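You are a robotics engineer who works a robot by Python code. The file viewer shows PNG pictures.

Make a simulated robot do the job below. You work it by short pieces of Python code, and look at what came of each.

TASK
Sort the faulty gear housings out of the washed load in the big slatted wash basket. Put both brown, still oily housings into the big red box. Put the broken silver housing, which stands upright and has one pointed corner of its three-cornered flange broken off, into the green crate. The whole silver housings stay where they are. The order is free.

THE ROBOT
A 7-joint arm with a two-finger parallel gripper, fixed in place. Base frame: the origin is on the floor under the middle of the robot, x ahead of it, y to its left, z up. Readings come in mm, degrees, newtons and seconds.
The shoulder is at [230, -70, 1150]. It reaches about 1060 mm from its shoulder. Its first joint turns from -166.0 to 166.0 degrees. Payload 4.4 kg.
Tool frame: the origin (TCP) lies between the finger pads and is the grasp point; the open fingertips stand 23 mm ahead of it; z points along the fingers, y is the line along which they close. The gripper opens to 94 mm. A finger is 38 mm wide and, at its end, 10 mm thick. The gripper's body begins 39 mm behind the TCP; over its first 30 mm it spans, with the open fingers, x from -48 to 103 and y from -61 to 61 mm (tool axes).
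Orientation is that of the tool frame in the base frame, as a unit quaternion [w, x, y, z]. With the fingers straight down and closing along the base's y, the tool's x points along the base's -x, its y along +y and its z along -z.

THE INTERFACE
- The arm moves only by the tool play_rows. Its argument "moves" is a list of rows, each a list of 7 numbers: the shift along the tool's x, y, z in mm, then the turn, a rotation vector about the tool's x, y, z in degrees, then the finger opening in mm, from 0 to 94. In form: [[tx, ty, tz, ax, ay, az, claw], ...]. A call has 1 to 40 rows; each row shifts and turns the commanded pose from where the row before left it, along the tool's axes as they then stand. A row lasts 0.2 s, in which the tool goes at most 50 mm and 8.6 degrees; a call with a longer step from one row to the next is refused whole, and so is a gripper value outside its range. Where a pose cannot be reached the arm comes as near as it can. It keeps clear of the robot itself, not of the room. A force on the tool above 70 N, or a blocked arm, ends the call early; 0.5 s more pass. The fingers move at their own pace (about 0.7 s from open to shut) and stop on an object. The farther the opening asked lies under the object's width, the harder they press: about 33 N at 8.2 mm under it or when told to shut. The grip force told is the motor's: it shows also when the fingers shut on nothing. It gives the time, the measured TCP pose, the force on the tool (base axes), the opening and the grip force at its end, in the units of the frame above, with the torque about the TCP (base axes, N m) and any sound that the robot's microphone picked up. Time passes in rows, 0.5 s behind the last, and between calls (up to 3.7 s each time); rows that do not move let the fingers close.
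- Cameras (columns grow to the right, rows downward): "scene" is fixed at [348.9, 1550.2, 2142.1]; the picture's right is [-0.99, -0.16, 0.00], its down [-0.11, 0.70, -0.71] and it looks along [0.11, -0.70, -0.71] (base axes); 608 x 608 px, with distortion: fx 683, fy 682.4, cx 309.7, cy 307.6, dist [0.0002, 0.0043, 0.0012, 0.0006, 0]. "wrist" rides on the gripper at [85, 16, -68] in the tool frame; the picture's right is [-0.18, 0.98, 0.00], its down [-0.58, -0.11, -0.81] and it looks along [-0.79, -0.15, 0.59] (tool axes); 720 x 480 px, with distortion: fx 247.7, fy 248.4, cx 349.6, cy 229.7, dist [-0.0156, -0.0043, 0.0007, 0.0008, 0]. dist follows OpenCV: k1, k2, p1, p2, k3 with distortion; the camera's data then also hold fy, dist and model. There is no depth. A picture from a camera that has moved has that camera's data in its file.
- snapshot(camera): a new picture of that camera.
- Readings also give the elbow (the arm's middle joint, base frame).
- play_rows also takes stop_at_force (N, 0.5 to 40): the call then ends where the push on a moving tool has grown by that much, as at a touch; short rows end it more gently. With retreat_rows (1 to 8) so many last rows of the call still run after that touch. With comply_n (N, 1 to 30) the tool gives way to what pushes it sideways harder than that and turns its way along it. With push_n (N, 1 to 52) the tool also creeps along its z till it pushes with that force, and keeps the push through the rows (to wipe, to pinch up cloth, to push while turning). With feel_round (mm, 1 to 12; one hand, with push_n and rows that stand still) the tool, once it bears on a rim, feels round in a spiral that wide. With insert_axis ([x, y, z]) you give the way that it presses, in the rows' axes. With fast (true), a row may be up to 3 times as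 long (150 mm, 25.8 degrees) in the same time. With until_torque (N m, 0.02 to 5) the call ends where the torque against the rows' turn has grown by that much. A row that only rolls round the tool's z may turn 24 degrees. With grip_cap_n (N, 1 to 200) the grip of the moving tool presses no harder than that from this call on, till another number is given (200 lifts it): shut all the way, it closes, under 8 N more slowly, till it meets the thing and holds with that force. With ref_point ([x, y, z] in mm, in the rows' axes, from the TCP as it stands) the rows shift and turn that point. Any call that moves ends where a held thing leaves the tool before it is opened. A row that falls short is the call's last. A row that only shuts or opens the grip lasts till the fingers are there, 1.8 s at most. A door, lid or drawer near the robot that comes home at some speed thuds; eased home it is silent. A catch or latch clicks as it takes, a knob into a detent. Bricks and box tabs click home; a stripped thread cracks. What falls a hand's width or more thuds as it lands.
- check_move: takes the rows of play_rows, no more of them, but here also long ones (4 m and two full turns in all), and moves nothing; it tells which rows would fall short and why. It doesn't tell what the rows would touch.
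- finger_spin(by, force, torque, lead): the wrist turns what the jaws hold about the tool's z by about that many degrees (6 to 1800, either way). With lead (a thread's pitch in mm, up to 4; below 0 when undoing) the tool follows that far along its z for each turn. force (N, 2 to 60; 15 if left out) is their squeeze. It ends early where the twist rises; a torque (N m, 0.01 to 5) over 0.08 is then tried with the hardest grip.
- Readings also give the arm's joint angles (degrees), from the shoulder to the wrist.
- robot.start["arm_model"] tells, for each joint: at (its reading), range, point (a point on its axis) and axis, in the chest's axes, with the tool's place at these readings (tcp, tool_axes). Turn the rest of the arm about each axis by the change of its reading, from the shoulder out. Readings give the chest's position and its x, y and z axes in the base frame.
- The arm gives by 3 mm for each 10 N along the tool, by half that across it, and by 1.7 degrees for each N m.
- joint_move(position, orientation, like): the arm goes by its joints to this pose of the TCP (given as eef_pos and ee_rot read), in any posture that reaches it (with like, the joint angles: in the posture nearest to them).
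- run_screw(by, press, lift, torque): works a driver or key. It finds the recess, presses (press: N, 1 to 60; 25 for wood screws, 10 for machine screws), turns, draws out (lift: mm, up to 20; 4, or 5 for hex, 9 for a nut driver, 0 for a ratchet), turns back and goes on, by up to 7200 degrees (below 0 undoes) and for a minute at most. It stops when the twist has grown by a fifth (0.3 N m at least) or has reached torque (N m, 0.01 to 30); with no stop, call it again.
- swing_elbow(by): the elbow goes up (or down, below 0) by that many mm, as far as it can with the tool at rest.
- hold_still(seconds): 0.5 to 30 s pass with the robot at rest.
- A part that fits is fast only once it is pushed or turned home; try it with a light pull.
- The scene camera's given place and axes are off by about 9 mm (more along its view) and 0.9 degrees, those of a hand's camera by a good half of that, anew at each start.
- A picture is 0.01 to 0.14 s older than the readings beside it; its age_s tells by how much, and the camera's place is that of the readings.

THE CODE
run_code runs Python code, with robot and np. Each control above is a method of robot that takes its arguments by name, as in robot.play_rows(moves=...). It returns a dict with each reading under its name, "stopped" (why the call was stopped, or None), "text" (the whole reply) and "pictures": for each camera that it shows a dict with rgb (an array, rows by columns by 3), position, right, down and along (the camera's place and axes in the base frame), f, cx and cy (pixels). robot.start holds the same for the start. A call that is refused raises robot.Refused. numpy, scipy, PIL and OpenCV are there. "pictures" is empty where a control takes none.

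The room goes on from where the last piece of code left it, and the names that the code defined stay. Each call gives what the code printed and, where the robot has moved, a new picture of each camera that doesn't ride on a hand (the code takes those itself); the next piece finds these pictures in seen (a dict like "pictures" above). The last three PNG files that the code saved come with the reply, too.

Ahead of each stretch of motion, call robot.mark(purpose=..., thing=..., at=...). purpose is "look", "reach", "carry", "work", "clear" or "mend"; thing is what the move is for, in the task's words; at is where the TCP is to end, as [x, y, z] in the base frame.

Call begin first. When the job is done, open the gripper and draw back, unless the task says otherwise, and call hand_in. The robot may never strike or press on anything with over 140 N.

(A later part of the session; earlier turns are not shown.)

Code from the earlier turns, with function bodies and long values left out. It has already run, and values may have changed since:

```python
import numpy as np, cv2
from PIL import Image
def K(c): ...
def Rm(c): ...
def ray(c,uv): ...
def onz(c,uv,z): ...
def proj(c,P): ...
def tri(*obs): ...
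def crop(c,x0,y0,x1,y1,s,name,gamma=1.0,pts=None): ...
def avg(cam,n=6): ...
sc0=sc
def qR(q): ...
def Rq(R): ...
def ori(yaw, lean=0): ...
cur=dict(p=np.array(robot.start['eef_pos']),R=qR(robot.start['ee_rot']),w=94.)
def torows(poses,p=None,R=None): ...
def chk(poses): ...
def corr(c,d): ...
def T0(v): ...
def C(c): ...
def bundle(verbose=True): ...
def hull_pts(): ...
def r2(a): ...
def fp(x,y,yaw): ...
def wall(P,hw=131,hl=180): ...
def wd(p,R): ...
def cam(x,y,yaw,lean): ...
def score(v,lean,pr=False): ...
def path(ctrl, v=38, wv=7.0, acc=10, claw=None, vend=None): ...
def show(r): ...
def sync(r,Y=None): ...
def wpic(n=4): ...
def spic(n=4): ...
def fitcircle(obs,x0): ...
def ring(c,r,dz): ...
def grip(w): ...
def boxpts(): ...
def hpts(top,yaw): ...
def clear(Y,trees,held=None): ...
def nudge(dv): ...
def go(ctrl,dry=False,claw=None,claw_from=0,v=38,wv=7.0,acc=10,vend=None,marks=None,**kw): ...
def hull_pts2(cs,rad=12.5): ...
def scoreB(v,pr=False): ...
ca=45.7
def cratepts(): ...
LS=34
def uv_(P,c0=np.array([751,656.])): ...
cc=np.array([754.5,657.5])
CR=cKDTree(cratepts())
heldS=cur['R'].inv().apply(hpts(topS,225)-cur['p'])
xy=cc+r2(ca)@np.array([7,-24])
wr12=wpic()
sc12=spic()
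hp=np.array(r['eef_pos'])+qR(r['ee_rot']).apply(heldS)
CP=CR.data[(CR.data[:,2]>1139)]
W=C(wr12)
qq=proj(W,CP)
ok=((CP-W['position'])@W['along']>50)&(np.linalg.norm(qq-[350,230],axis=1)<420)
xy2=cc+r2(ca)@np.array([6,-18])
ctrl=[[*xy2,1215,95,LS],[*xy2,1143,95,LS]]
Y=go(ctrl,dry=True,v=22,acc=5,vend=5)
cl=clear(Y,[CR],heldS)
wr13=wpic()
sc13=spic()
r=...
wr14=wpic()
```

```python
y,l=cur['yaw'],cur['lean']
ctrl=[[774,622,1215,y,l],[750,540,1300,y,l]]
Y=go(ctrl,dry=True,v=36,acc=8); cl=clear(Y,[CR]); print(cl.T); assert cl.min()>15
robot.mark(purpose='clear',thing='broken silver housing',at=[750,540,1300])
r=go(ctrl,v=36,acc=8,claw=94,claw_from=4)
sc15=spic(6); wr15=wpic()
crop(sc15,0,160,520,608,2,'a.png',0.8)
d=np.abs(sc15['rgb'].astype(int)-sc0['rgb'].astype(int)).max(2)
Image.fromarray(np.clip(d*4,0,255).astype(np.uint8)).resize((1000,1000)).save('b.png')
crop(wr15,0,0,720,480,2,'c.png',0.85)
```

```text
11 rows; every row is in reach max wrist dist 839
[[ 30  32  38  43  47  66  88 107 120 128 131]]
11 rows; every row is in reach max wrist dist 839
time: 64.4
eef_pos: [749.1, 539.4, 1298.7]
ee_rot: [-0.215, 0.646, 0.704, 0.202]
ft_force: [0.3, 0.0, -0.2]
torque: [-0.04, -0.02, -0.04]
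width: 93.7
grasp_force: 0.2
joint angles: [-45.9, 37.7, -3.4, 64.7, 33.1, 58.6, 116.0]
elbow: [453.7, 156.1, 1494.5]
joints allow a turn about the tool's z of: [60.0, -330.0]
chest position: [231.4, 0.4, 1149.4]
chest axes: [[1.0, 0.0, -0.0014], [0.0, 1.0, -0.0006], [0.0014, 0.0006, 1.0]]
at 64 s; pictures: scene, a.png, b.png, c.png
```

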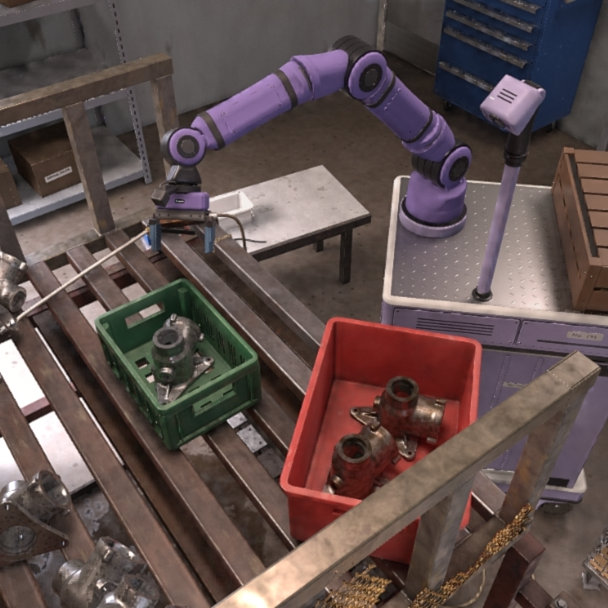

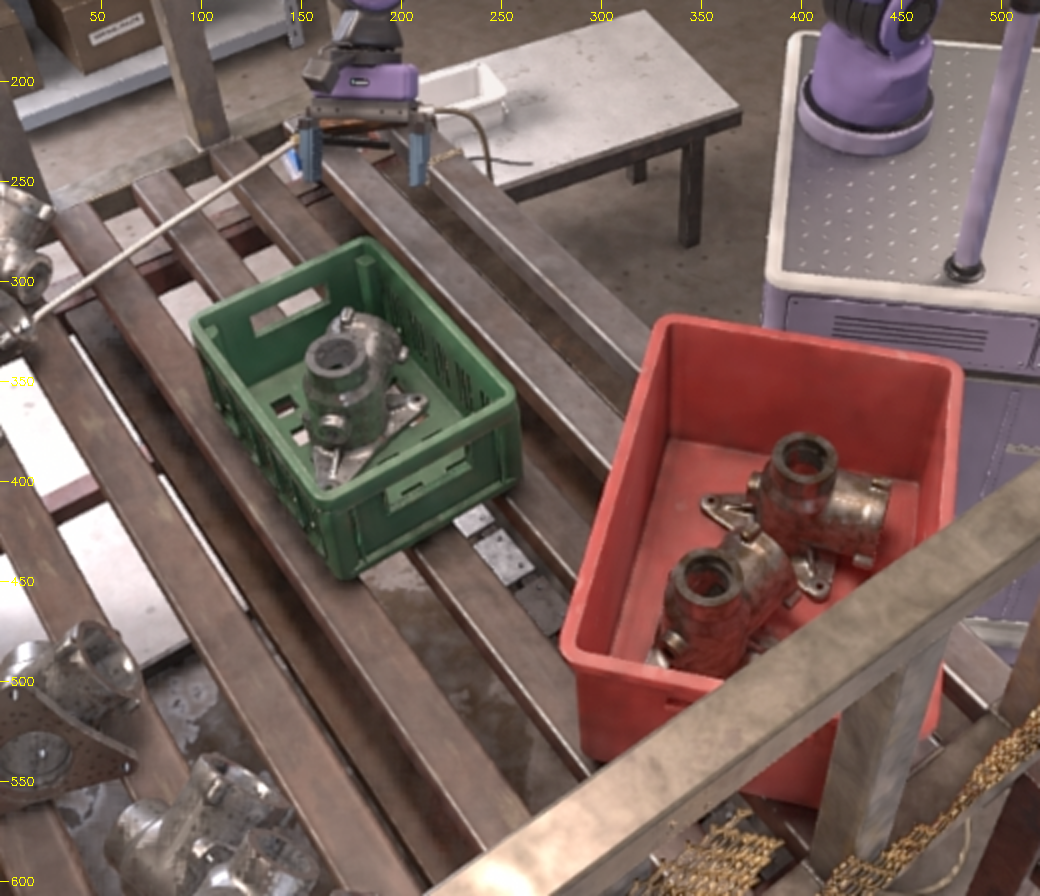

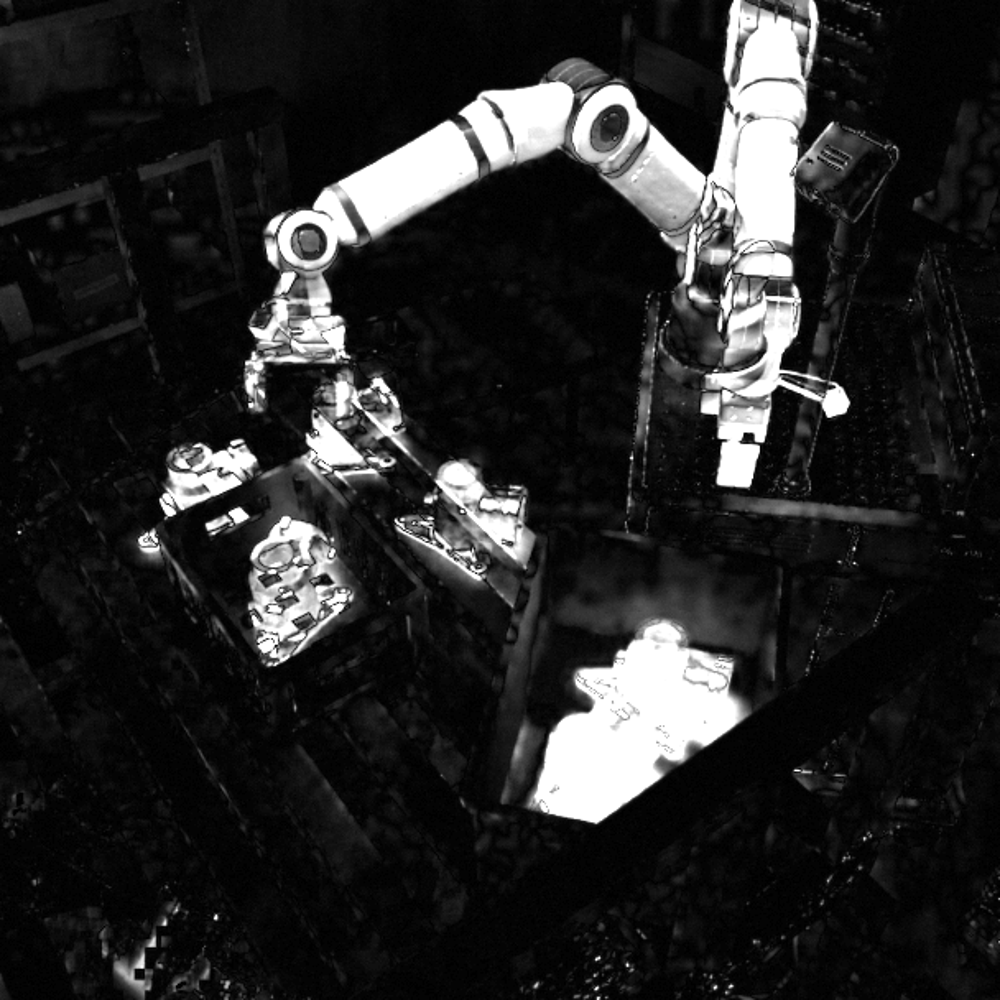

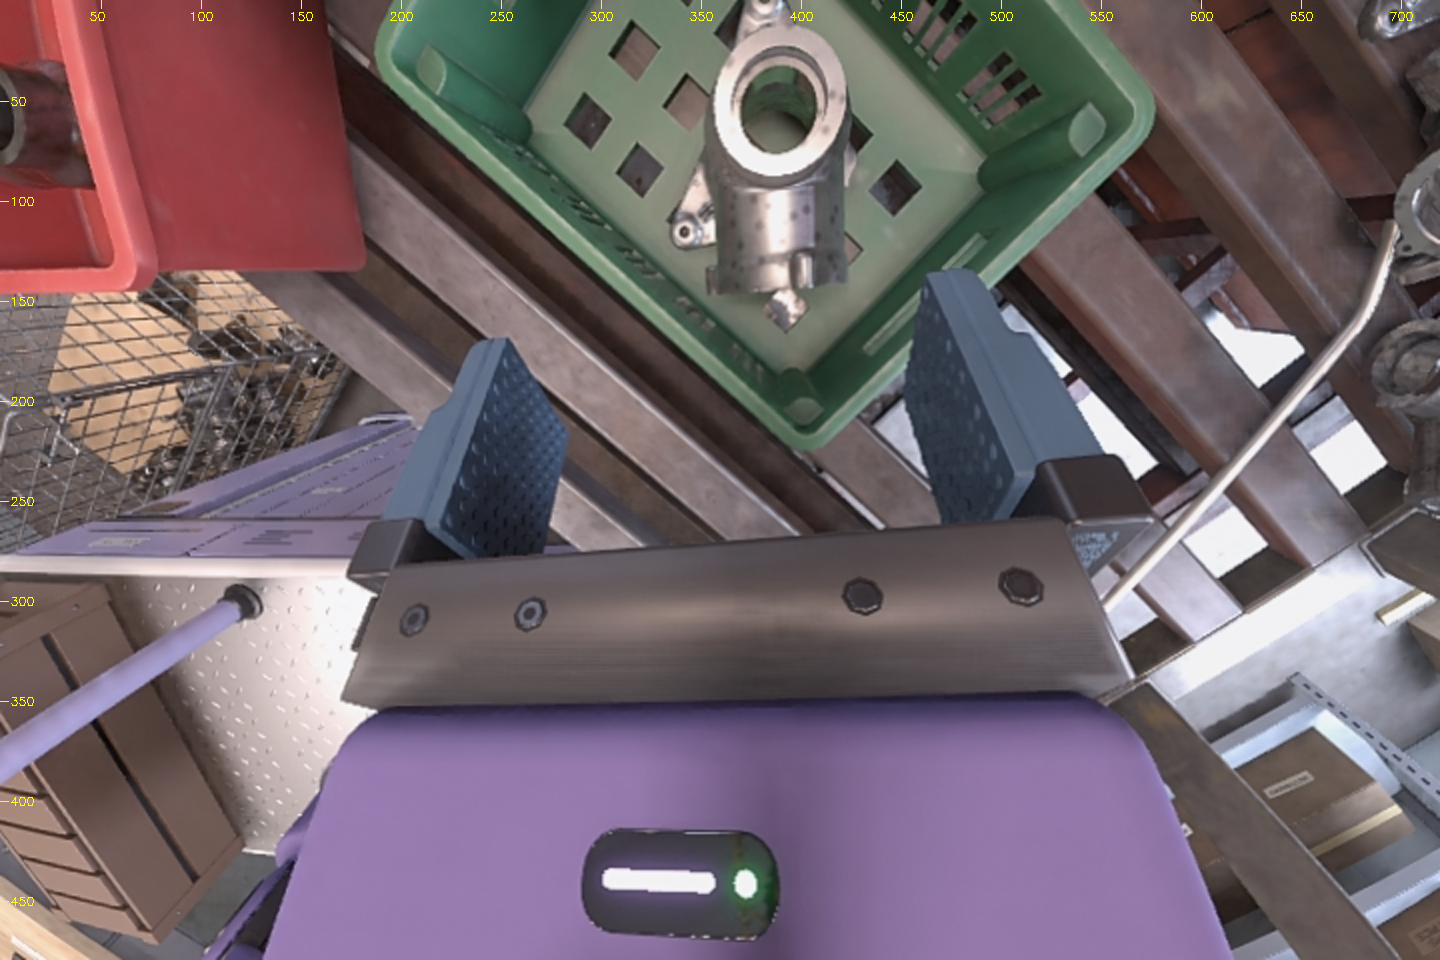

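Request:
hand_in()

```text
Handed in.
```

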